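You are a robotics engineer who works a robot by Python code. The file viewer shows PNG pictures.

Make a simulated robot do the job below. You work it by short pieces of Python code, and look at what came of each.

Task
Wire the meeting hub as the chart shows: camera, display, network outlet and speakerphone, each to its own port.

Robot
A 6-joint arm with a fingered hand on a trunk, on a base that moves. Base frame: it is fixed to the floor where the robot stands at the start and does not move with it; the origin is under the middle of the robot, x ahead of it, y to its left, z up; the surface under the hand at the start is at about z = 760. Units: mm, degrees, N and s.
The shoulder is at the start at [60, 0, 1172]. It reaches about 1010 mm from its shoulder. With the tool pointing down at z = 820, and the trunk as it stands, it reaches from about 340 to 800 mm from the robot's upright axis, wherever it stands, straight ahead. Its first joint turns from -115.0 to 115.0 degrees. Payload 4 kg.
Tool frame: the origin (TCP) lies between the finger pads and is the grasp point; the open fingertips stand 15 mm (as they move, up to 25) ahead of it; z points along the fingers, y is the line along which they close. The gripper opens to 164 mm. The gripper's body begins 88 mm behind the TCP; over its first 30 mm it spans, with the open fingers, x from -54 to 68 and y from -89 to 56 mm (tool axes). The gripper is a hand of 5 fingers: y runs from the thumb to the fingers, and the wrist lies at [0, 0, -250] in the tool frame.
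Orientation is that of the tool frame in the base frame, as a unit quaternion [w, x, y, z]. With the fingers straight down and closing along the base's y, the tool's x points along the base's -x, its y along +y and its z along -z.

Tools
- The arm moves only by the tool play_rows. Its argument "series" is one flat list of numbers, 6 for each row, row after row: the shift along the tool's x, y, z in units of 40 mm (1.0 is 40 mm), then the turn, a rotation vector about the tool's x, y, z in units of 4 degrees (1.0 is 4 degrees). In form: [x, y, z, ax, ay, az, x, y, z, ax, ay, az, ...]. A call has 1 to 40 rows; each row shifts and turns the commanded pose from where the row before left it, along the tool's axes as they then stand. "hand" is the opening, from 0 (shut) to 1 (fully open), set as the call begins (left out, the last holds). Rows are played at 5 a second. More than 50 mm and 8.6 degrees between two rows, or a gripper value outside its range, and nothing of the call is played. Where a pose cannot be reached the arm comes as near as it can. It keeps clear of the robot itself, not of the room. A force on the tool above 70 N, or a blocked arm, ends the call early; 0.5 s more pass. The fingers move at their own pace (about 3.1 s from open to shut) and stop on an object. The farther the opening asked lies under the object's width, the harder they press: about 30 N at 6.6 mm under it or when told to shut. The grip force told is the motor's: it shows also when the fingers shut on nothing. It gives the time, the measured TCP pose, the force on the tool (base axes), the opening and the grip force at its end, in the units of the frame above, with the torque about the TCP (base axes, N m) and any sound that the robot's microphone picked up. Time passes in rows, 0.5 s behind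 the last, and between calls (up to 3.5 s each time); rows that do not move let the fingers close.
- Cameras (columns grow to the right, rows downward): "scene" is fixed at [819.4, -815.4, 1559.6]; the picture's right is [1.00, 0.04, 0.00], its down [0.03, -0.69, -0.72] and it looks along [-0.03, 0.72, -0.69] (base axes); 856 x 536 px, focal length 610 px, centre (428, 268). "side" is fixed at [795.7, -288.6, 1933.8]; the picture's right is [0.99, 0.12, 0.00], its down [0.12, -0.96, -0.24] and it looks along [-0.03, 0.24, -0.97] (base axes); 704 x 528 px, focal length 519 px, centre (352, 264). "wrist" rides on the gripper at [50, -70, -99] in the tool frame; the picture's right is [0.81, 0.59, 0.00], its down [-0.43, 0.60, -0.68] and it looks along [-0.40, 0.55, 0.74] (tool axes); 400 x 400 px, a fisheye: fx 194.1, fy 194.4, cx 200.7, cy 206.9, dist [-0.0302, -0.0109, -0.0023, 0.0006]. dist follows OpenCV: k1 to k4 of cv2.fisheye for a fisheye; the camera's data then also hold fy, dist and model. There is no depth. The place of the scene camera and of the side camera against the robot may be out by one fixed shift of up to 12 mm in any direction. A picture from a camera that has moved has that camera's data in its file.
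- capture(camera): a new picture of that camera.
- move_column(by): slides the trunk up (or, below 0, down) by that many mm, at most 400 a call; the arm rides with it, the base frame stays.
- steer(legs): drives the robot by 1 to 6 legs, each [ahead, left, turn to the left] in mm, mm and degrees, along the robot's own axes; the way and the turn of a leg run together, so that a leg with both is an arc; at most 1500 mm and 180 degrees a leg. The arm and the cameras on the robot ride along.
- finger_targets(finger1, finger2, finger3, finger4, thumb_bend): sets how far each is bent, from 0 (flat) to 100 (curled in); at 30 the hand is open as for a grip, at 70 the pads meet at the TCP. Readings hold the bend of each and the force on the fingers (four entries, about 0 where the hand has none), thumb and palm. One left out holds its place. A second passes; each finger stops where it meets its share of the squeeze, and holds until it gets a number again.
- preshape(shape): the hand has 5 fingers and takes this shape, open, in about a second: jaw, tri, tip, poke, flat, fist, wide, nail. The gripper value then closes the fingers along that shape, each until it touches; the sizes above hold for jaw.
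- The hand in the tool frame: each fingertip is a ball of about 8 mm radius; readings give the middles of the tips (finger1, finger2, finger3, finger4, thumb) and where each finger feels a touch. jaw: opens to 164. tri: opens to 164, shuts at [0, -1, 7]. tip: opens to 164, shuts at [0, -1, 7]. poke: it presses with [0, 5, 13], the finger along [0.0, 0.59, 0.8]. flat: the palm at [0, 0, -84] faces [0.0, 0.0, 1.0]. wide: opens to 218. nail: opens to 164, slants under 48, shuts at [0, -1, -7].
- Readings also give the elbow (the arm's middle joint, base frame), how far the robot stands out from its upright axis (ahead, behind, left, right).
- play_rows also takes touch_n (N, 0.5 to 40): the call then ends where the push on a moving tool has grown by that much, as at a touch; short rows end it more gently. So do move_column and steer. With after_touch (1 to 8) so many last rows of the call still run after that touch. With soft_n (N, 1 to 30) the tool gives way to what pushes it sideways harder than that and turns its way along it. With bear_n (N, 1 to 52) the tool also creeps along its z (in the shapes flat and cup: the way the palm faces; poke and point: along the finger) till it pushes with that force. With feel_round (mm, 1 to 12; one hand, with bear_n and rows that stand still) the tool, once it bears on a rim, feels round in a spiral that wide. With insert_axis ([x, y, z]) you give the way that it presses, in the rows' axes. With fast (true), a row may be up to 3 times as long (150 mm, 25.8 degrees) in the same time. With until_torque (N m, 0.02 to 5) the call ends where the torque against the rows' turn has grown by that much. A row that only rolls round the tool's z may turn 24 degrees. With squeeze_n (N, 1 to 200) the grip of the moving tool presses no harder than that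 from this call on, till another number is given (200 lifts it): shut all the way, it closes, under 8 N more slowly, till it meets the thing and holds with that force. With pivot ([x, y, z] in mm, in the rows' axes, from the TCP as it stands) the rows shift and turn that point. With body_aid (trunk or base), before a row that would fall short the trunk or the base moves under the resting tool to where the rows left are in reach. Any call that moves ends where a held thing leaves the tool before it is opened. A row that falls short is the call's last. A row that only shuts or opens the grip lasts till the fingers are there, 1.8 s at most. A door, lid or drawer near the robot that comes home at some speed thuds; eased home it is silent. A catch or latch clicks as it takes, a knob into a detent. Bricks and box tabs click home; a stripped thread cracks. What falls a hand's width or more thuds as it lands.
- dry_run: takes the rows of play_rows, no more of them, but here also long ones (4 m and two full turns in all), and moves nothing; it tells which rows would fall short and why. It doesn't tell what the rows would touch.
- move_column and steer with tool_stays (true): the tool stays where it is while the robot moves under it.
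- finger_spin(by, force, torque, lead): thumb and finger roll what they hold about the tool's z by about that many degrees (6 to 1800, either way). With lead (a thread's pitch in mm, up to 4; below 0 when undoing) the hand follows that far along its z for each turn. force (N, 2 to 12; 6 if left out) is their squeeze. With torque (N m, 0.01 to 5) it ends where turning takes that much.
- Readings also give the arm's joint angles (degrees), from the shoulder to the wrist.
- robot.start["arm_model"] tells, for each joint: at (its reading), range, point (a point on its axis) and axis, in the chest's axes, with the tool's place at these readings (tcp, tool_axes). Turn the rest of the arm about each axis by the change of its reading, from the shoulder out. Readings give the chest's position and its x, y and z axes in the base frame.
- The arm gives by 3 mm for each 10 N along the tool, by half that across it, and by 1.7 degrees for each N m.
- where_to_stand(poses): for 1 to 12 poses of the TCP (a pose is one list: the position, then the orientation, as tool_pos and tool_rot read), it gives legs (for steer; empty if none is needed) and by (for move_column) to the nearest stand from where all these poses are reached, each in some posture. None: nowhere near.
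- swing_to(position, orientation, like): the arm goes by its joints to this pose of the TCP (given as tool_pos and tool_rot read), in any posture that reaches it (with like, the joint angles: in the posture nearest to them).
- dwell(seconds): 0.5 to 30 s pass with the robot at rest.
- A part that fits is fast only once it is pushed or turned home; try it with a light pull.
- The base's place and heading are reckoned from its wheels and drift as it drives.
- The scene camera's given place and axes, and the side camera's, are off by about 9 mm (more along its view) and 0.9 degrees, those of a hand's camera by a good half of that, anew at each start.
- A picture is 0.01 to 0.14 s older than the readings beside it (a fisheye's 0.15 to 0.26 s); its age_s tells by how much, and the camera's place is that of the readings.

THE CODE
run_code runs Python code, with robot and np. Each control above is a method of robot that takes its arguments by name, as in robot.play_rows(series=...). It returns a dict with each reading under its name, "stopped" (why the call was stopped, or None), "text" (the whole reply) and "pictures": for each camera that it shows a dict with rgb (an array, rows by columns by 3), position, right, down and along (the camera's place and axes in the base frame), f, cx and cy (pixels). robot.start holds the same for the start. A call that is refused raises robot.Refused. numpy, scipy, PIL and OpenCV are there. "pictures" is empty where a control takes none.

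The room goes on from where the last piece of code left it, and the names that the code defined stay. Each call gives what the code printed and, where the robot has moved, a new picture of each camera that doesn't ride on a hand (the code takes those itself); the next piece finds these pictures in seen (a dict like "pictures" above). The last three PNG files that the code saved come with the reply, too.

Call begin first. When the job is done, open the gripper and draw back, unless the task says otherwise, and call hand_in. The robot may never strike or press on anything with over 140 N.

Request:
begin()

```text
The code runs in /workdir/runs/start0.
time_s: 0.0
tool_pos: [465.4, -20.0, 1046.9]
tool_rot: [0.0, 0.0, 1.0, 0.001]
ft_force: [-0.3, -0.3, 0.0]
wrist_torque: [0.01, -0.01, 0.0]
grip_width: 164.1
gripper_force: 0.1
shape: jaw
bend: [30.0, 30.0, 30.0, 30.0, 30.0]
finger forces: [0.1, 0.1, 0.0, 0.0, 0.0, 0.1]
fingertips: [[84.4, -28.7, 7.4], [52.5, 72.9, 7.2], [-53.1, 73.2, 6.7], [-85.0, -28.6, 7.0], [0.0, -90.1, 7.1]]
joint angles: [3.0, 4.5, 0.0, 124.4, 0.0, 51.2, -93.0]
elbow: [126.9, -3.2, 1520.2]
trunk travel left (down, up): [-700.0, 290.0]
robot x, y, heading: [-0.8, 3.1, 0.2]
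stands out: [563.0, 308.0, 308.0, 308.0]
chest position: [0.4, 1.2, 1173.0]
chest axes: [[1.0, 0.0, -0.0009], [0.0, 1.0, -0.0008], [0.0009, 0.0008, 1.0]]
at 0 s; pictures: scene, side
```

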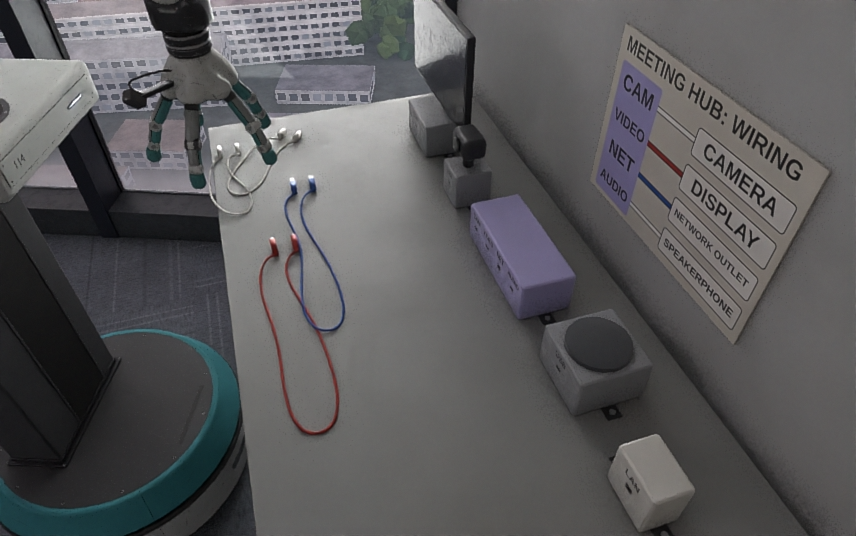

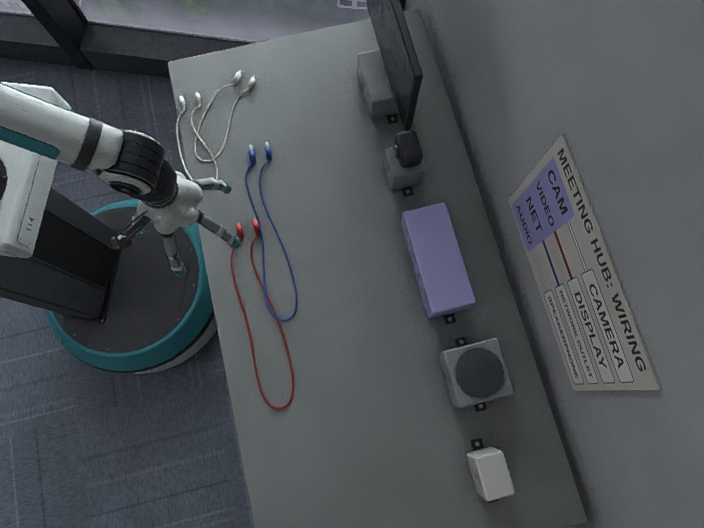

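```python
import numpy as np, cv2, os
from PIL import Image
print(os.getcwd())
s=robot.start
for k,v in s.items():
    if k not in('pictures','text'): print(k,v)
for c,p in s['pictures'].items():
    print(c,{k:v for k,v in p.items() if k!='rgb'})
r=robot.capture(camera='wrist')
print(r['text'])
p=r['pictures']['wrist'];print({k:v for k,v in p.items() if k!='rgb'})
Image.fromarray(p['rgb']).resize((1000,1000),Image.BICUBIC).save('w.png')
Image.fromarray(s['pictures']['scene']['rgb']).resize((1712,1072),Image.BICUBIC).save('sc.png')
Image.fromarray(s['pictures']['side']['rgb']).resize((1408,1056),Image.BICUBIC).save('si.png')
```

```text
/workdir/runs/start0
stopped None
time_s 0.0
tool_pos [465.4, -20.0, 1046.9]
tool_rot [0.0, 0.0, 1.0, 0.001]
ft_force [-0.3, -0.3, 0.0]
wrist_torque [0.01, -0.01, 0.0]
grip_width 164.1
gripper_force 0.1
shape jaw
bend [30.0, 30.0, 30.0, 30.0, 30.0]
finger forces [0.1, 0.1, 0.0, 0.0, 0.0, 0.1]
fingertips [[84.4, -28.7, 7.4], [52.5, 72.9, 7.2], [-53.1, 73.2, 6.7], [-85.0, -28.6, 7.0], [0.0, -90.1, 7.1]]
joint angles [3.0, 4.5, 0.0, 124.4, 0.0, 51.2, -93.0]
elbow [126.9, -3.2, 1520.2]
trunk travel left (down, up) [-700.0, 290.0]
robot x, y, heading [-0.8, 3.1, 0.2]
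stands out [563.0, 308.0, 308.0, 308.0]
chest position [0.4, 1.2, 1173.0]
chest axes [[1.0, 0.0, -0.0009], [0.0, 1.0, -0.0008], [0.0009, 0.0008, 1.0]]
arm_model {'at': [2.96, 4.48, 0.0, 124.36, -0.01, 51.15, -92.96], 'range': [[-112.0, 112.0], [-18.0, 155.0], [0.0, 0.0], [2.0, 147.0], [-164.0, 164.0], [-81.0, 81.0], [-172.0, 172.0]], 'point': [[59.1, -0.8, -99.6], [59.0, -0.9, 0.4], [67.1, -1.4, 105.9], [125.0, -4.6, 349.1], [250.1, -11.1, 298.4], [464.0, -22.0, 126.1], [464.1, -21.9, 56.1]], 'axis': [[0.0009, 0.0008, -1.0], [0.0517, 0.9987, 0.0008], [0.0, 0.0, 0.0], [0.0517, 0.9987, 0.0008], [0.7783, -0.0398, -0.6266], [0.0517, 0.9987, 0.0007], [0.0009, 0.0007, -1.0]], 'slides': [False, False, False, False, False, False, False], 'tcp': [464.2, -21.8, -123.9], 'tool_axes': [[-1.0, 0.0, -0.0009], [0.0, 1.0, 0.0007], [0.0009, 0.0007, -1.0]]}
scene {'position': array([ 819.4, -815.4, 1559.6]), 'right': array([0.9991, 0.0415, 0.    ]), 'down': array([ 0.0287, -0.69  , -0.7232]), 'along': array([-0.03  ,  0.7226, -0.6906]), 'f': 610.2, 'cx': 428.0, 'cy': 268.0, 'age_s': 0.025}
wrist {'position': array([ 415.8,  -90. , 1145.9]), 'right': array([-8.090e-01,  5.876e-01,  1.000e-04]), 'down': array([0.4331, 0.5962, 0.676 ]), 'along': array([ 0.3972,  0.5469, -0.7369]), 'f': 194.1, 'cx': 200.7, 'cy': 206.9, 'fy': 194.4, 'dist': array([-0.0302, -0.0109, -0.0023,  0.0006]), 'model': 'fisheye', 'age_s': 0.224}
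side {'position': array([ 795.7, -288.6, 1933.8]), 'right': array([0.9927, 0.1203, 0.    ]), 'down': array([ 0.1166, -0.9627, -0.244 ]), 'along': array([-0.0293,  0.2422, -0.9698]), 'f': 518.7, 'cx': 352.0, 'cy': 264.0, 'age_s': 0.029}
taken
{'position': array([ 415.8,  -90. , 1145.9]), 'right': array([-8.090e-01,  5.876e-01,  1.000e-04]), 'down': array([0.4331, 0.5962, 0.676 ]), 'along': array([ 0.3972,  0.5469, -0.7369]), 'f': 194.1, 'cx': 200.7, 'cy': 206.9, 'fy': 194.4, 'dist': array([-0.0302, -0.0109, -0.0023,  0.0006]), 'model': 'fisheye', 'age_s': 0.224}
at 0 s; pictures: w.png, sc.png, si.png
```

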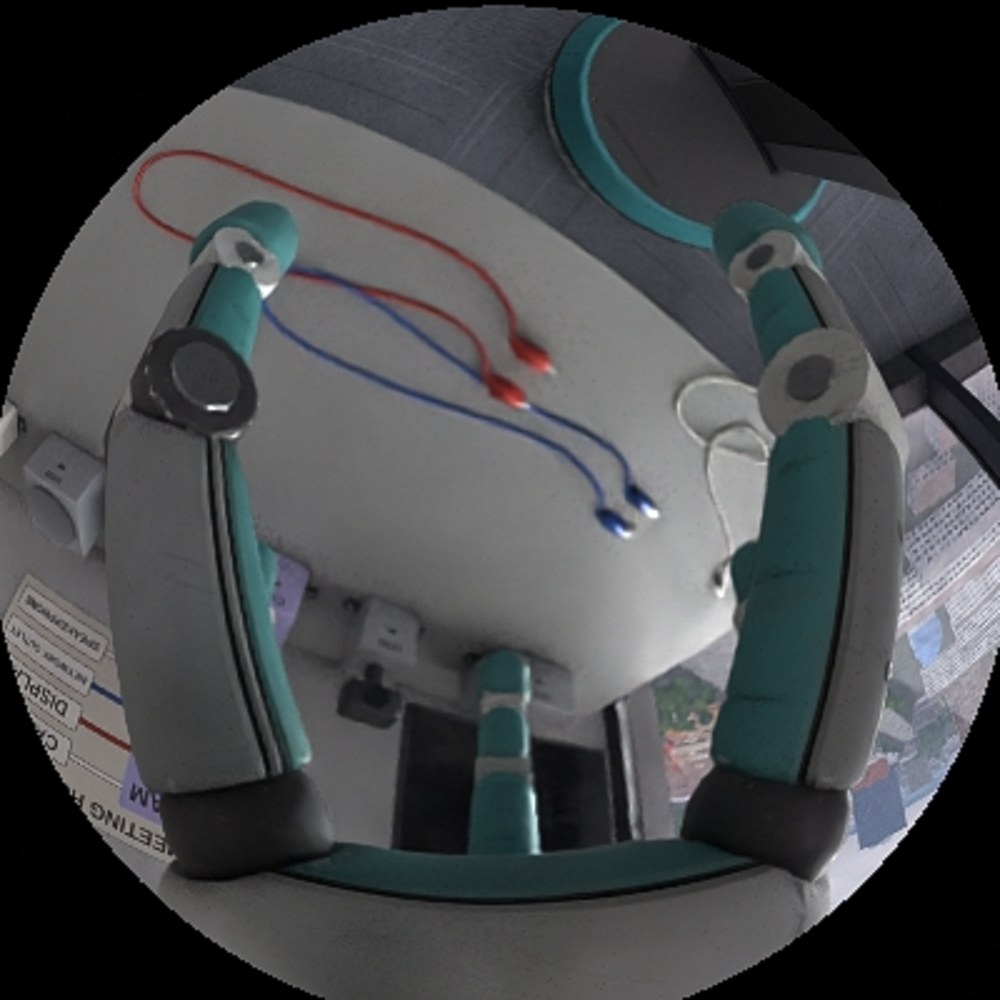

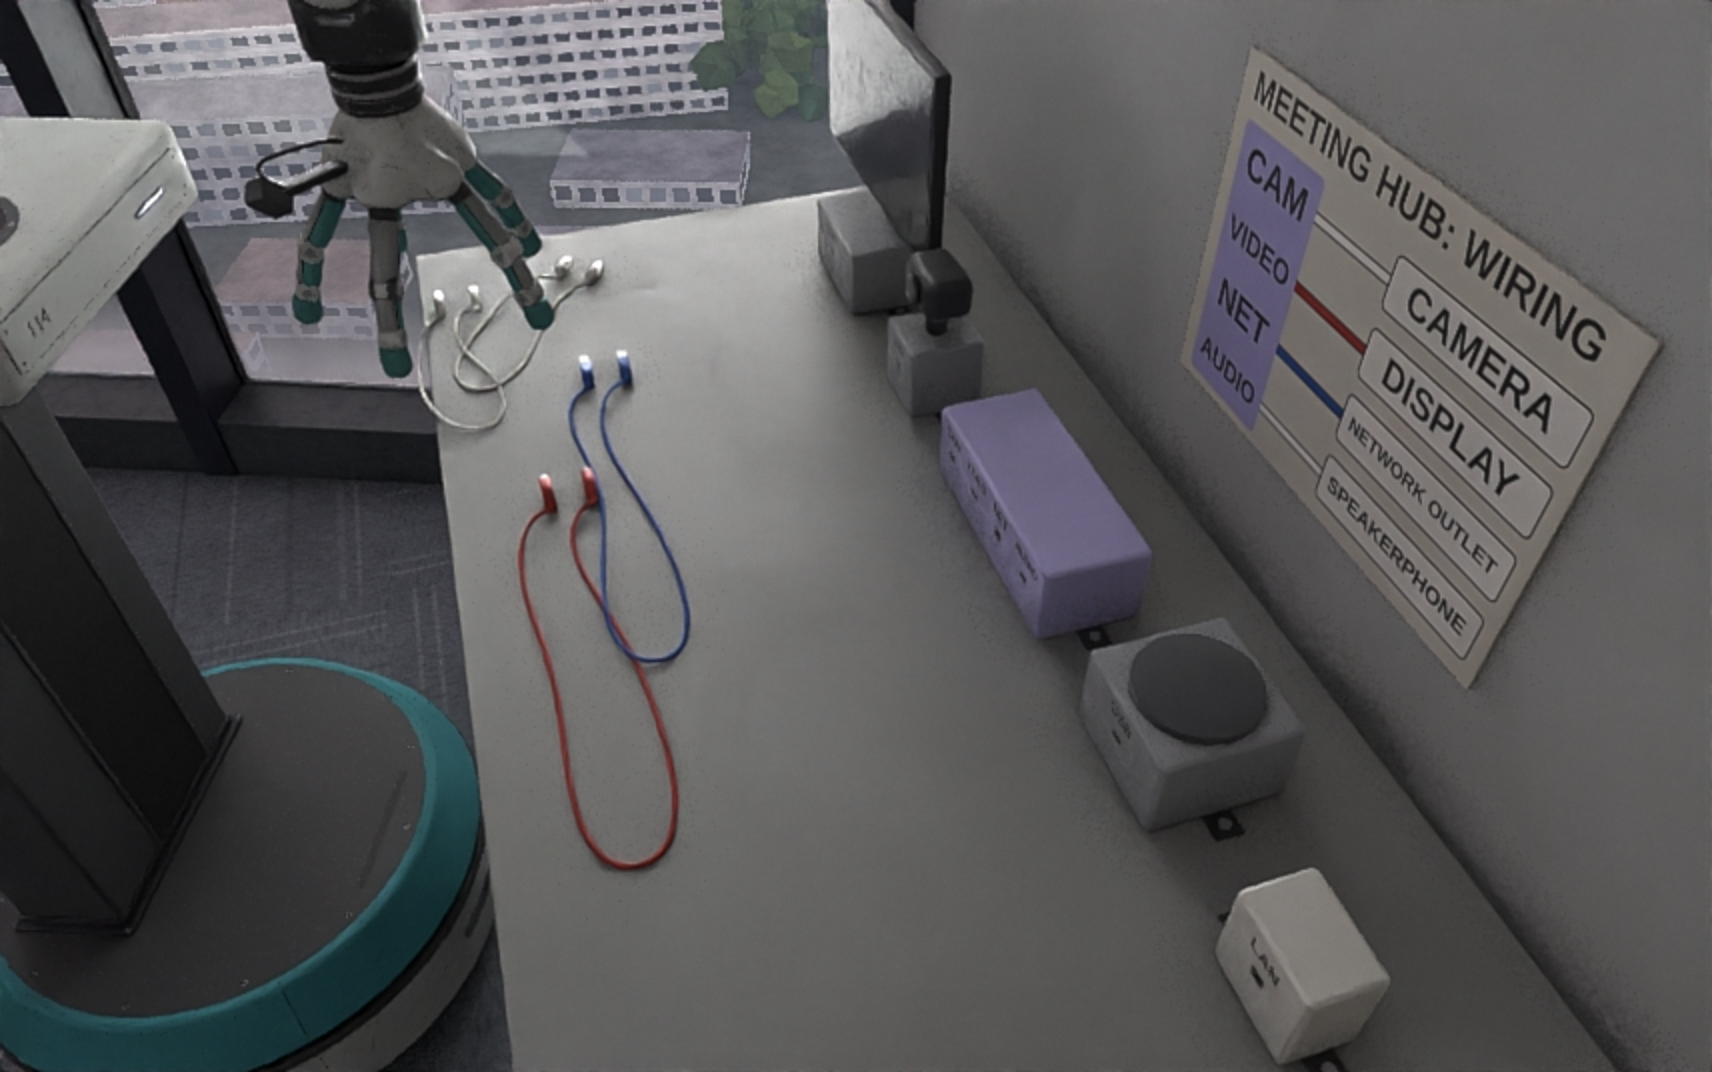

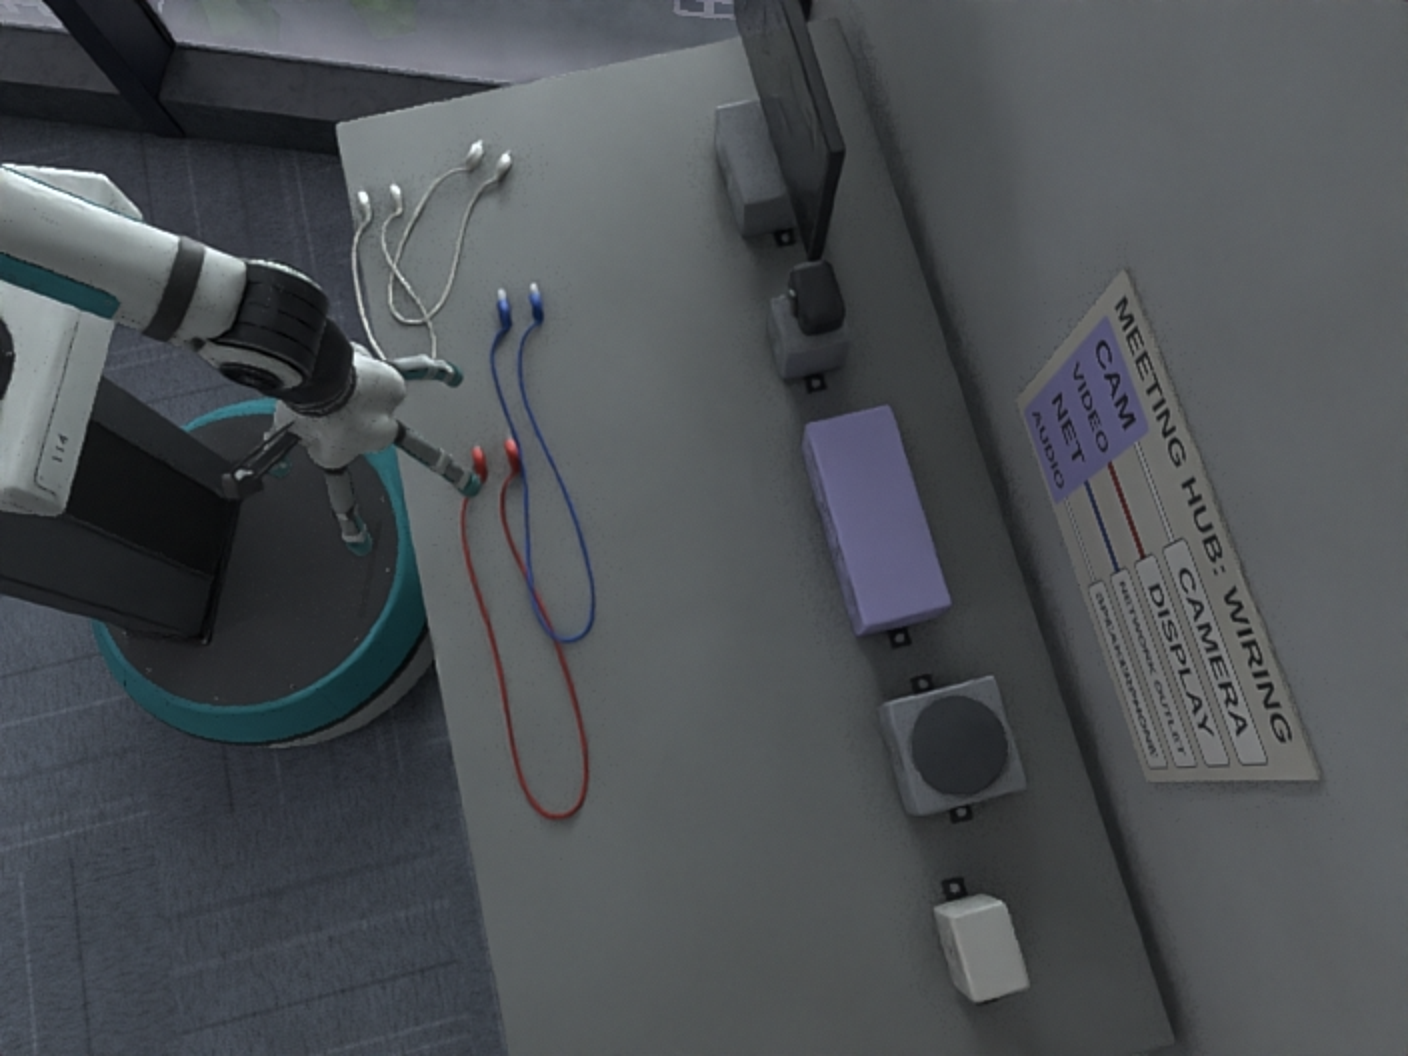

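```python
helpers = r'''
import numpy as np, cv2
from PIL import Image, ImageDraw
from scipy.spatial.transform import Rotation as Rot
np.set_printoptions(precision=2,suppress=True,linewidth=160)
def q2R(q): return Rot.from_quat([q[1],q[2],q[3],q[0]]).as_matrix()
def R2q(R):
    q=Rot.from_matrix(R).as_quat(); return [float(q[3]),float(q[0]),float(q[1]),float(q[2])]
def unit(v): v=np.array(v,float); return v/np.linalg.norm(v)
def camR(p): return np.stack([p['right'],p['down'],p['along']],1)
def ray(p,u,v):
    if p.get('model')=='fisheye':
        x=(u-p['cx'])/p['f']; y=(v-p['cy'])/p['fy']; td=np.hypot(x,y); k=p['dist']; t=td
        for _ in range(20):
            f=t*(1+k[0]*t**2+k[1]*t**4+k[2]*t**6+k[3]*t**8)-td
            t-=f/(1+3*k[0]*t**2+5*k[1]*t**4+7*k[2]*t**6+9*k[3]*t**8)
        d=np.array([np.sin(t)*x/max(td,1e-9),np.sin(t)*y/max(td,1e-9),np.cos(t)])
    else: d=unit([(u-p['cx'])/p['f'],(v-p['cy'])/p['f'],1])
    return unit(camR(p)@d)
def proj(p,X):
    X=np.array(X,float); c=(X-p['position'])@camR(p)
    if p.get('model')=='fisheye':
        r=np.hypot(c[...,0],c[...,1]); t=np.arctan2(r,c[...,2]); k=p['dist']
        td=t*(1+k[0]*t**2+k[1]*t**4+k[2]*t**6+k[3]*t**8); r=np.maximum(r,1e-9)
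        return np.stack([p['cx']+p['f']*td*c[...,0]/r,p['cy']+p['fy']*td*c[...,1]/r],-1)
    return np.stack([p['cx']+p['f']*c[...,0]/c[...,2],p['cy']+p['f']*c[...,1]/c[...,2]],-1)
def onz(p,u,v,z):
    d=ray(p,u,v); return p['position']+d*(z-p['position'][2])/d[2]
def onplane(p,u,v,P,n):
    d=ray(p,u,v); return p['position']+d*np.dot(np.array(P)-p['position'],n)/np.dot(d,n)
def tri(obs):
    A=np.zeros((3,3));b=np.zeros(3)
    for p,u,v in obs:
        d=ray(p,u,v);M=np.eye(3)-np.outer(d,d);A+=M;b+=M@p['position']
    X=np.linalg.solve(A,b)
    return X,[np.round(proj(p,X)-[u,v],2) for p,u,v in obs]
def crop(p,u0,v0,u1,v1,s,name=None,grid=0,gain=1.0):
    im=Image.fromarray(np.clip(p['rgb'][v0:v1,u0:u1]*gain,0,255).astype(np.uint8)).resize(((u1-u0)*s,(v1-v0)*s),Image.BICUBIC)
    if grid:
        d=ImageDraw.Draw(im)
        for u in range((u0//grid+1)*grid,u1,grid):
            x=(u-u0+.5)*s; d.line([x,0,x,8],fill=(255,255,0)); d.text((x+2,8),str(u),fill=(255,255,0))
        for v in range((v0//grid+1)*grid,v1,grid):
            y=(v-v0+.5)*s; d.line([0,y,8,y],fill=(255,255,0)); d.text((10,y-4),str(v),fill=(255,255,0))
    if name: im.save(name)
    return im
def rect(p,O,a,b,wa,wb,ppm,gain=1.0):
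    # picture of plane O + s a + t b ; s to right, t downward; centre O
    s=(np.arange(int(wa*ppm))+.5)/ppm-wa/2; t=(np.arange(int(wb*ppm))+.5)/ppm-wb/2
    X=np.array(O,float)+s[None,:,None]*np.array(a,float)+t[:,None,None]*np.array(b,float)
    uv=proj(p,X).astype(np.float32)
    return np.clip(cv2.remap(p['rgb'],uv[...,0],uv[...,1],cv2.INTER_CUBIC)*float(gain),0,255).astype(np.uint8)
'''
open('h.py','w').write(helpers); exec(helpers)
sc=s['pictures']['scene']; si=s['pictures']['side']
pts={'red1':((546,492),(479,463)),'red2':((589,485),(513,456)),'blue1':((586,372),(503,310)),'blue2':((624,367),(536,302)),
'w1':((438,303),(363,206)),'w2':((474,297),(396,198)),'w3':((563,266),(475,155)),'w4':((596,270),(504,166)),
'tablecorner':((418,256),(337,123)),'hubTFL':((942,409),(805,423)),'hubTFR':((1043,572),(862,628)),'hubTBR':((1149,549),(950,603)),'hubTBL':((1035,390),(890,406)),
'screw':((1095,636),(899,637)),'screw2':((1223,825),(960,813))}
for k,(a,b) in pts.items():
    print(k,tri([(sc,a[0]/2,a[1]/2),(si,b[0]/2,b[1]/2)]))
im=rect(si,[700,0,760],[0,-1,0],[-1,0,0],1500,1000,1,1.4)
Image.fromarray(im).save('top.png')
```

```text
red1 (array([489.91,  43.83, 784.74]), [array([1.37, 0.05]), array([-1.07,  0.05])])
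red2 (array([527.74,  57.62, 782.95]), [array([1.09, 0.03]), array([-0.85,  0.03])])
blue1 (array([486.77, 238.78, 783.56]), [array([0.34, 0.01]), array([-0.25,  0.03])])
blue2 (array([523.69, 256.37, 778.57]), [array([0.23, 0.  ]), array([-0.15,  0.03])])
w1 (array([294.97, 351.86, 791.89]), [array([0.16, 0.  ]), array([-0.08,  0.04])])
w2 (array([331.94, 368.63, 790.05]), [array([0.37, 0.03]), array([-0.28,  0.03])])
w3 (array([418.87, 440.03, 789.75]), [array([0.11, 0.  ]), array([-0.05,  0.04])])
w4 (array([460.09, 426.69, 793.63]), [array([-0.52, -0.06]), array([0.55, 0.08])])
tablecorner (array([233.38, 470.17, 780.66]), [array([0.26, 0.02]), array([-0.18,  0.04])])
hubTFL (array([861.65, 118.53, 838.75]), [array([-0.82,  0.01]), array([0.73, 0.1 ])])
hubTFR (array([ 942.61, -104.9 ,  845.68]), [array([-0.65,  0.01]), array([0.52, 0.09])])
hubTBR (array([1035.37,  -65.32,  837.22]), [array([-0.85,  0.03]), array([0.67, 0.13])])
hubTBL (array([953.12, 148.99, 841.4 ]), [array([-0.38,  0.02]), array([0.35, 0.06])])
screw (array([997.33, -95.48, 758.76]), [array([-0.85,  0.01]), array([0.66, 0.12])])
screw2 (array([1078.4 , -280.22,  752.75]), [array([-0.36, -0.01]), array([0.25, 0.06])])
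at 0 s; pictures: top.png
```

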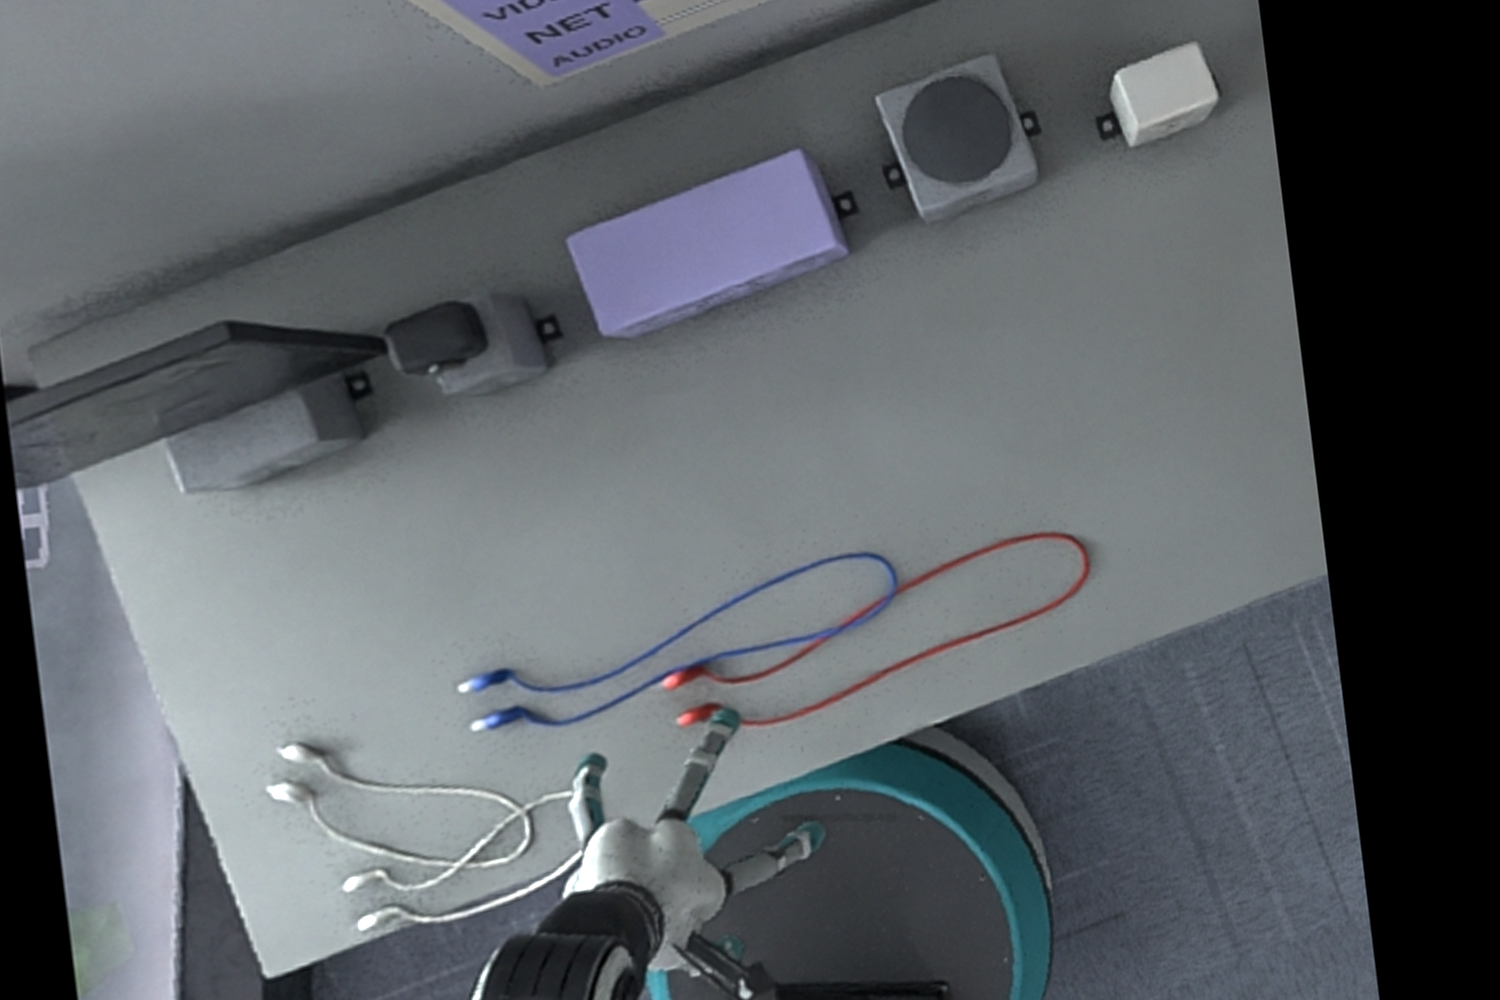

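```python
def W():
    return robot.capture(camera='wrist')['pictures']['wrist']
ims=[]
r=robot.preshape(shape='nail'); print(r['text']); ims.append(W()['rgb'])
for h in (0.3,0.15,0.08):
    r=robot.play_rows(series=[0]*6*10,hand=h); print(h,r['grip_width'],r['bend'],r['fingertips'],list(r['pictures']))
    ims.append(W()['rgb'])
print(r['text'])
Image.fromarray(np.vstack([np.hstack(ims[:2]),np.hstack(ims[2:])])).resize((1400,1400),Image.BICUBIC).save('w.png')
```

```text
time_s: 0.9
tool_pos: [465.4, -20.2, 1047.2]
tool_rot: [-0.001, 0.0, 1.0, 0.0]
ft_force: [0.0, -0.2, 0.3]
wrist_torque: [-0.01, 0.02, 0.02]
grip_width: 164.1
gripper_force: 0.0
shape: nail
bend: [9.0, 30.0, 30.0, 9.0, 24.0]
finger forces: [0.0, 0.0, 0.1, 0.0, 0.1, 0.0]
fingertips: [[108.0, -34.6, -5.6], [52.5, 72.9, 7.2], [-53.1, 73.2, 6.7], [-107.8, -35.1, -6.3], [0.0, -90.1, 7.1]]
joint angles: [3.0, 4.5, 0.0, 124.3, -0.1, 51.3, -92.9]
elbow: [126.9, -3.2, 1520.2]
trunk travel left (down, up): [-700.0, 290.0]
robot x, y, heading: [-0.8, 3.1, 0.2]
stands out: [588.0, 308.0, 308.0, 308.0]
chest position: [0.4, 1.2, 1173.0]
chest axes: [[1.0, 0.0, -0.0009], [0.0, 1.0, -0.0008], [0.0009, 0.0008, 1.0]]
0.3 49.1 [0.0, 62.0, 62.0, 0.0, 51.0] [[111.8, -35.6, -10.2], [19.4, 25.5, -7.3], [-18.7, 26.1, -7.3], [-112.5, -36.5, -10.2], [0.6, -33.4, -6.2]] []
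0.15 24.6 [0.0, 70.0, 70.0, 0.0, 58.0] [[111.8, -35.6, -10.2], [11.9, 16.0, -6.6], [-11.8, 16.1, -7.5], [-112.5, -36.5, -10.2], [-0.3, -20.4, -8.7]] []
0.08 13.9 [8.0, 73.0, 73.0, 8.0, 61.0] [[109.2, -35.4, -6.1], [8.5, 11.4, -7.7], [-7.4, 10.3, -7.5], [-108.8, -34.7, -6.8], [-0.6, -15.4, -7.7]] []
time_s: 11.2
tool_pos: [465.2, -20.3, 1047.0]
tool_rot: [-0.001, 0.0, 1.0, 0.0]
ft_force: [-0.4, -0.8, -0.2]
mean force: [0.15, -0.07, -0.03]
wrist_torque: [0.03, -0.02, -0.01]
grip_width: 13.9
gripper_force: 0.0
shape: nail
bend: [8.0, 73.0, 73.0, 8.0, 61.0]
finger forces: [0.0, 0.1, 0.1, 0.0, 0.0, 0.0]
fingertips: [[109.2, -35.4, -6.1], [8.5, 11.4, -7.7], [-7.4, 10.3, -7.5], [-108.8, -34.7, -6.8], [-0.6, -15.4, -7.7]]
joint angles: [3.0, 4.3, 0.0, 124.5, -0.1, 51.3, -93.0]
elbow: [123.6, -4.6, 1522.7]
joints allow a turn about the tool's z of: [260.0, -80.0]
trunk travel left (down, up): [-700.0, 290.0]
robot x, y, heading: [-0.8, 3.1, 0.2]
stands out: [587.0, 308.0, 308.0, 308.0]
chest position: [0.4, 1.2, 1173.0]
chest axes: [[1.0, 0.0, -0.0009], [0.0, 1.0, -0.0008], [0.0009, 0.0008, 1.0]]
at 11 s; pictures: scene, side, w.png
```

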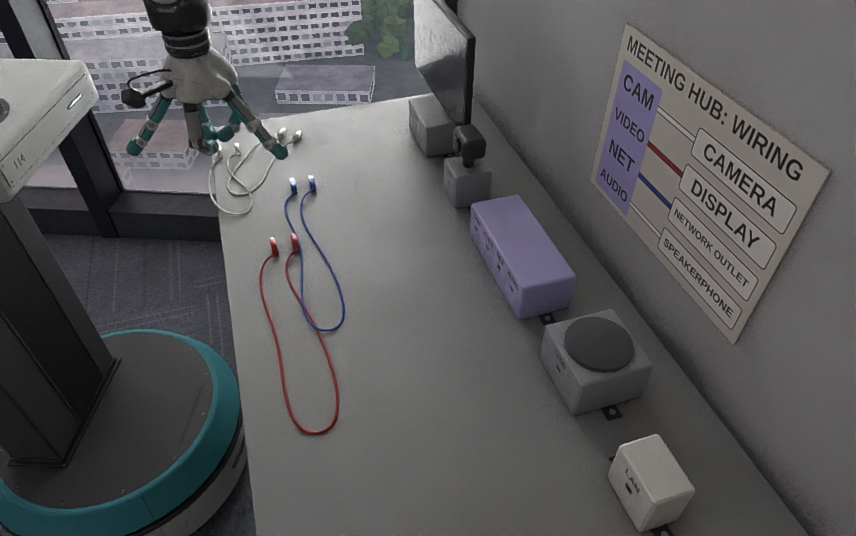

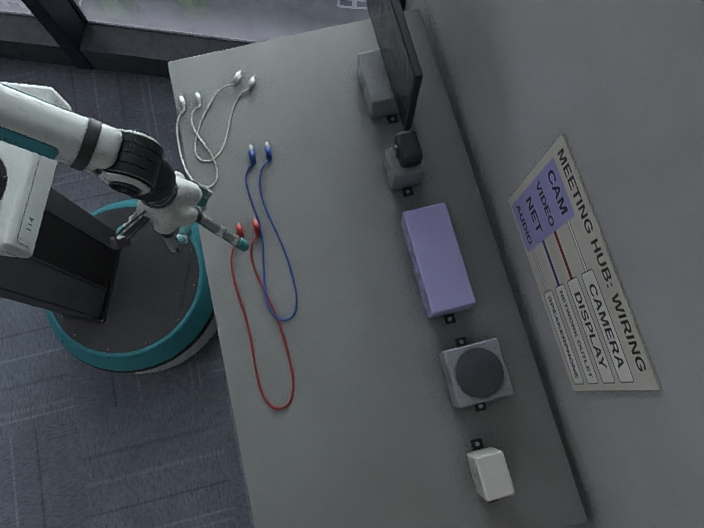

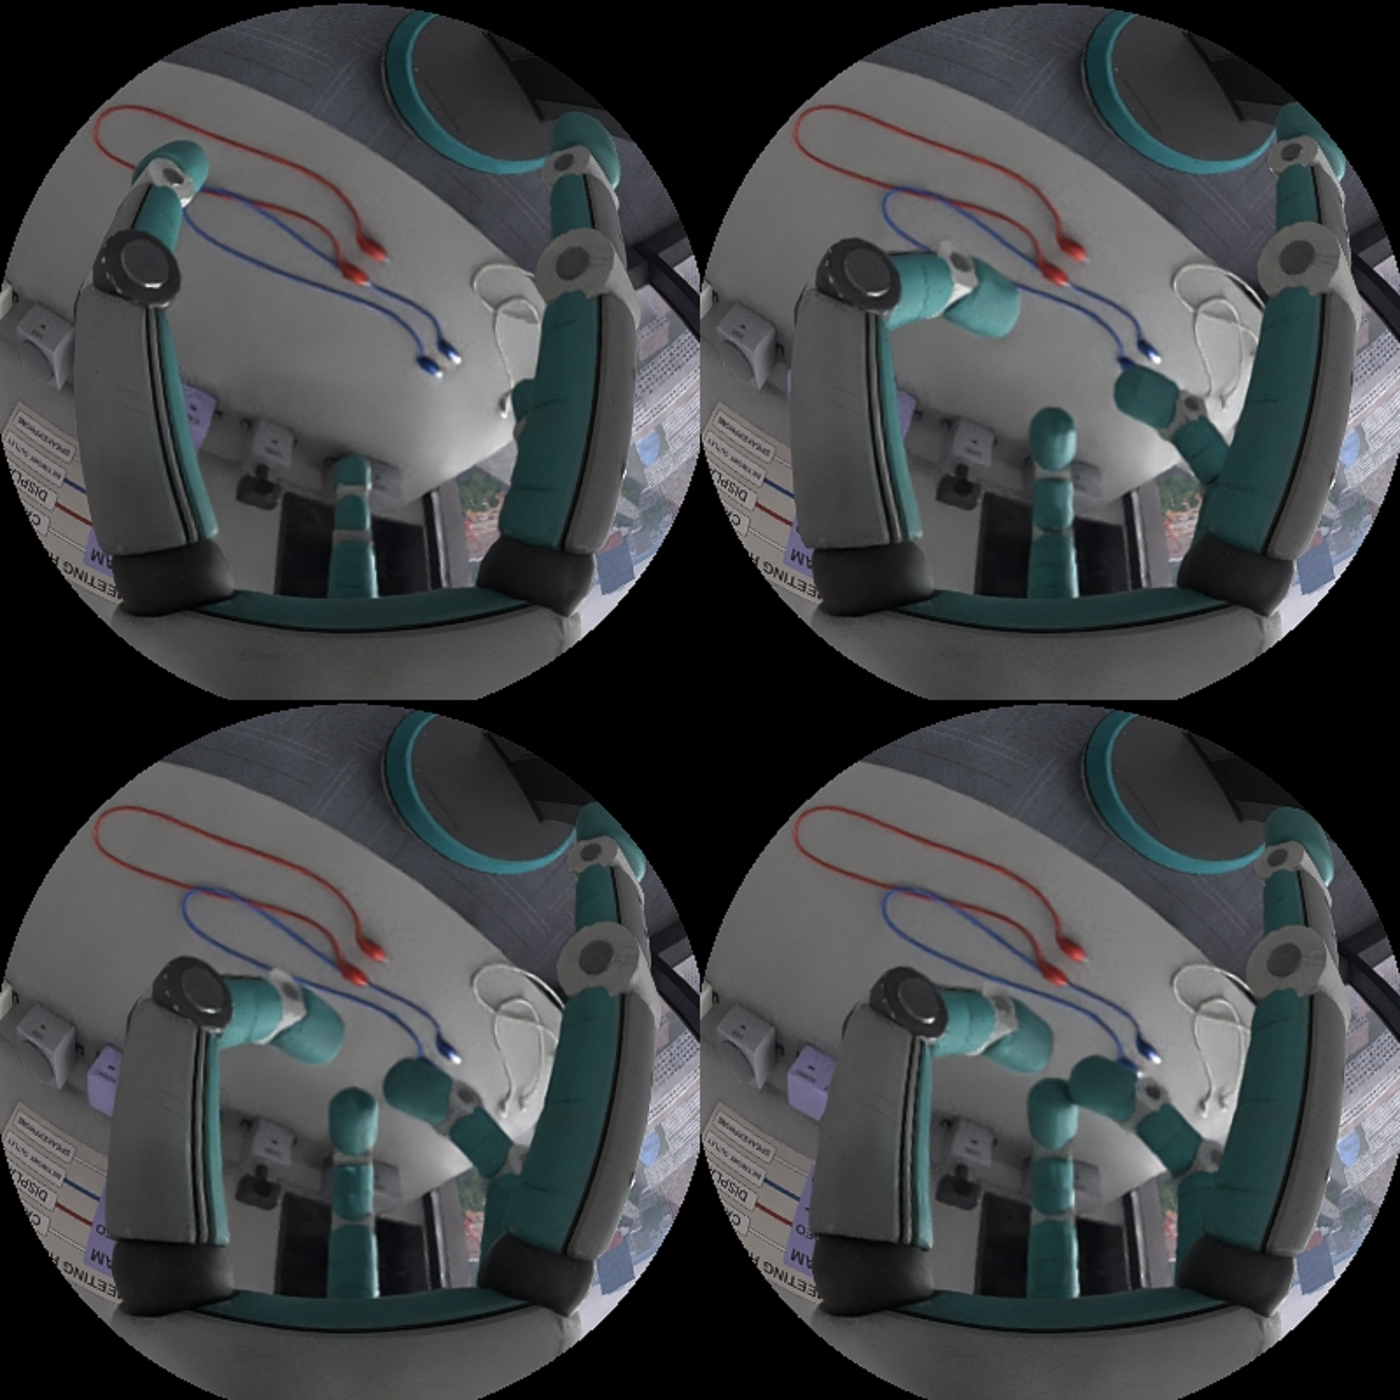

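```python
h2=r'''
LAST={}
def upd(r):
    LAST.clear(); LAST.update(r); return r
def pose(): return np.array(LAST['tool_pos'],float), q2R(LAST['tool_rot'])
def brief(r=None):
    r=r or LAST
    print('t',r.get('time_s'),'pos',r['tool_pos'],'F',r.get('mean force',r['ft_force']),'T',r['wrist_torque'],'w',r['grip_width'],'gf',r['gripper_force'],'ff',r['finger forces'],'stop',r['stopped'], [ (k,v) for k,v in r.items() if 'sound' in k or 'heard' in k])
def mkrows(P0,R0,P1,R1,step=25,astep=6,n=None):
    P0=np.array(P0,float);P1=np.array(P1,float)
    rv=Rot.from_matrix(R0.T@R1).as_rotvec()
    if n is None: n=int(max(1,np.ceil(np.linalg.norm(P1-P0)/step),np.ceil(np.degrees(np.linalg.norm(rv))/astep)))
    rows=[];R=R0.copy();dR=Rot.from_rotvec(rv/n).as_matrix()
    for i in range(n):
        rows.append(list(R.T@((P1-P0)/n)/40)+list(np.degrees(rv/n)/4)); R=R@dR
    return rows
def play(rows,**kw):
    for i in range(0,len(rows),40):
        r=upd(robot.play_rows(series=[float(x) for row in rows[i:i+40] for x in row],**kw))
        if r['stopped']: break
    return r
Z6=[0.]*6
def goto(P,R=None,step=25,astep=6,hold=1,**kw):
    P0,R0=pose()
    if R is None: R=R0
    r=play(mkrows(P0,R0,P,R,step,astep)+[Z6]*hold,**kw)
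    P1,R1=pose(); e=np.linalg.norm(P1-P); ea=np.degrees(Rot.from_matrix(R1.T@R).magnitude())
    if r['stopped'] or e>3 or ea>1.5: print('goto: err %.1f mm %.1f deg'%(e,ea),r['stopped'])
    return r
def shift(d,step=25,hold=0,**kw):
    P0,R0=pose(); return play(mkrows(P0,R0,P0+np.array(d,float),R0,step)+[Z6]*hold,**kw)
def dry(P,R):
    P0,R0=pose(); rows=mkrows(P0,R0,P,R,45,8)
    if len(rows)>40: rows=mkrows(P0,R0,P,R,n=40)
    return robot.dry_run(series=[float(x) for row in rows for x in row])['text']
def Rz(a): return Rot.from_euler('z',a,degrees=True).as_matrix()
def Ry(a): return Rot.from_euler('y',a,degrees=True).as_matrix()
def Rx(a): return Rot.from_euler('x',a,degrees=True).as_matrix()
RD=np.diag([-1.,1,-1])
def W():
    p=robot.capture(camera='wrist')['pictures']['wrist']; p=dict(p); p['P'],p['R']=pose(); p['tips']=LAST.get('fingertips'); return p
def C(c): return robot.capture(camera=c)['pictures'][c]
def ft(**kw): return upd(robot.finger_targets(**kw))
def save(im,name,s=1):
    im=Image.fromarray(im) if isinstance(im,np.ndarray) else im
    im.resize((int(im.width*s),int(im.height*s)),Image.BICUBIC).save(name)
'''
open('h2.py','w').write(h2); exec(h2)
upd(robot.preshape(shape='jaw'))
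ims=[]
for b in (0,15,40,50,60,65,70,80,90,100,100):
    r=ft(finger1=b,finger4=b); print(b,r['bend'],r['fingertips'],r['finger forces'])
ims.append(W()['rgb']); a=C('scene')
for b in (45,55,60,64,68):
    r=ft(finger2=b,finger3=b,thumb_bend=b); print(b,r['bend'],r['fingertips'],r['finger forces'],r['grip_width'])
ims.append(W()['rgb']); b=C('scene')
print(r['text'])
save(np.hstack(ims),'w.png',2)
save(np.hstack([a['rgb'][0:220,90:310],b['rgb'][0:220,90:310]]),'s.png',3)
```

```text
0 [6.0, 30.0, 30.0, 6.0, 30.0] [[110.8, -36.5, -9.6], [53.1, 72.8, 5.6], [-53.6, 72.4, 5.6], [-111.6, -36.8, -10.0], [0.1, -90.5, 7.1]] [0.0, 0.0, 0.1, 0.0, 0.0, 0.1]
15 [15.0, 30.0, 30.0, 15.0, 30.0] [[103.2, -33.9, -3.5], [53.1, 72.8, 5.6], [-53.6, 72.4, 5.6], [-104.2, -34.1, -4.0], [0.1, -90.5, 7.1]] [0.0, 0.0, 0.0, 0.0, 0.0, 0.1]
40 [37.0, 30.0, 30.0, 37.0, 30.0] [[70.8, -23.4, 6.3], [53.1, 72.8, 5.6], [-53.6, 72.4, 5.6], [-70.6, -22.9, 6.6], [0.1, -90.5, 7.1]] [0.1, 0.0, 0.0, 0.0, 0.0, 0.1]
50 [50.0, 30.0, 30.0, 50.0, 31.0] [[47.4, -14.9, 6.6], [53.1, 72.8, 5.6], [-53.6, 72.4, 5.6], [-46.7, -14.1, 6.5], [0.1, -90.5, 7.1]] [0.0, 0.0, 0.0, 0.1, 0.1, 0.0]
60 [60.0, 30.0, 30.0, 60.0, 32.0] [[28.7, -8.9, 6.0], [53.1, 72.8, 5.6], [-53.6, 72.4, 5.6], [-26.7, -8.5, 7.2], [0.1, -90.5, 7.1]] [0.1, 0.0, 0.0, 0.1, 0.0, 0.1]
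65 [65.0, 30.0, 30.0, 65.0, 32.0] [[16.5, -5.8, 5.9], [53.1, 72.8, 5.6], [-53.6, 72.4, 5.6], [-15.9, -5.6, 6.9], [0.1, -90.5, 7.1]] [0.0, 0.0, 0.1, 0.0, 0.0, 0.1]
70 [70.0, 30.0, 30.0, 70.0, 32.0] [[7.9, -3.2, 7.3], [53.1, 72.8, 5.6], [-53.6, 72.4, 5.6], [-8.0, -2.5, 6.3], [0.1, -90.5, 7.1]] [0.0, 0.1, 0.0, 0.0, 0.0, 0.1]
80 [72.0, 30.0, 30.0, 73.0, 32.0] [[5.7, 1.4, 2.2], [53.1, 72.8, 5.6], [-53.6, 72.4, 5.6], [-5.1, 0.5, 2.3], [0.1, -90.5, 7.1]] [0.0, 0.0, 0.0, 0.0, 0.0, 0.0]
90 [73.0, 30.0, 30.0, 73.0, 32.0] [[7.1, 2.1, 1.8], [53.1, 72.8, 5.6], [-53.6, 72.4, 5.6], [-4.5, 1.8, 0.5], [0.1, -90.5, 7.1]] [0.0, 0.0, 0.0, 0.0, 0.1, 0.1]
100 [73.0, 30.0, 30.0, 73.0, 32.0] [[7.1, 2.1, 1.8], [53.1, 72.8, 5.6], [-53.6, 72.4, 5.6], [-4.5, 1.8, 0.5], [0.1, -90.5, 7.1]] [0.0, 0.0, 0.0, 0.1, 0.0, 0.0]
100 [73.0, 30.0, 30.0, 73.0, 32.0] [[7.1, 2.1, 1.8], [53.1, 72.8, 5.6], [-53.6, 72.4, 5.6], [-4.5, 1.8, 0.5], [0.1, -90.5, 7.1]] [0.1, 0.1, 0.1, 0.0, 0.1, 0.0]
45 [73.0, 41.0, 41.0, 73.0, 45.0] [[7.1, 2.1, 1.8], [39.8, 54.1, 8.4], [-38.6, 54.3, 8.9], [-4.5, 1.8, 0.5], [-0.2, -59.2, 6.5]] [0.1, 0.1, 0.1, 0.0, 0.0, 0.1] 46.4
55 [73.0, 55.0, 55.0, 73.0, 55.0] [[7.1, 2.1, 1.8], [22.8, 30.9, 6.8], [-23.1, 31.9, 7.1], [-4.5, 1.8, 0.5], [-0.2, -39.5, 6.9]] [0.0, 0.0, 0.0, 0.0, 0.0, 0.1] 26.6
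60 [73.0, 60.0, 60.0, 73.0, 60.0] [[7.1, 2.1, 1.8], [16.8, 22.9, 7.1], [-17.6, 23.4, 7.3], [-4.5, 1.8, 0.5], [0.2, -28.8, 7.0]] [0.0, 0.0, 0.0, 0.1, 0.0, 0.1] 16.3
64 [73.0, 64.0, 64.0, 73.0, 64.0] [[7.1, 2.1, 1.8], [12.2, 16.9, 7.3], [-12.3, 15.5, 7.4], [-4.5, 1.8, 0.5], [-0.4, -20.2, 7.0]] [0.0, 0.0, 0.0, 0.1, 0.0, 0.0] 8.4
68 [73.0, 65.0, 65.0, 73.0, 68.0] [[5.9, 0.2, 2.8], [8.6, 13.0, 7.3], [-8.9, 12.5, 8.0], [-4.6, 0.7, 1.0], [-0.2, -12.4, 7.2]] [0.0, 0.0, 0.1, 0.1, 0.0, 0.0] 0.6
time_s: 27.9
tool_pos: [465.2, -20.3, 1047.0]
tool_rot: [-0.001, 0.0, 1.0, 0.0]
ft_force: [-0.5, -0.4, -0.2]
mean force: [0.32, 0.0, -0.33]
wrist_torque: [0.0, 0.01, 0.01]
grip_width: 0.6
gripper_force: 0.1
shape: fingers
bend: [73.0, 65.0, 65.0, 73.0, 68.0]
finger forces: [0.0, 0.0, 0.1, 0.1, 0.0, 0.0]
fingertips: [[5.9, 0.2, 2.8], [8.6, 13.0, 7.3], [-8.9, 12.5, 8.0], [-4.6, 0.7, 1.0], [-0.2, -12.4, 7.2]]
joint angles: [3.0, 4.3, 0.0, 124.5, -0.1, 51.3, -93.0]
elbow: [123.6, -4.6, 1522.7]
trunk travel left (down, up): [-700.0, 290.0]
robot x, y, heading: [-0.8, 3.1, 0.2]
stands out: [523.0, 308.0, 308.0, 308.0]
chest position: [0.4, 1.2, 1173.0]
chest axes: [[1.0, 0.0, -0.0009], [0.0, 1.0, -0.0008], [0.0009, 0.0008, 1.0]]
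at 28 s; pictures: scene, side, w.png, s.png
```

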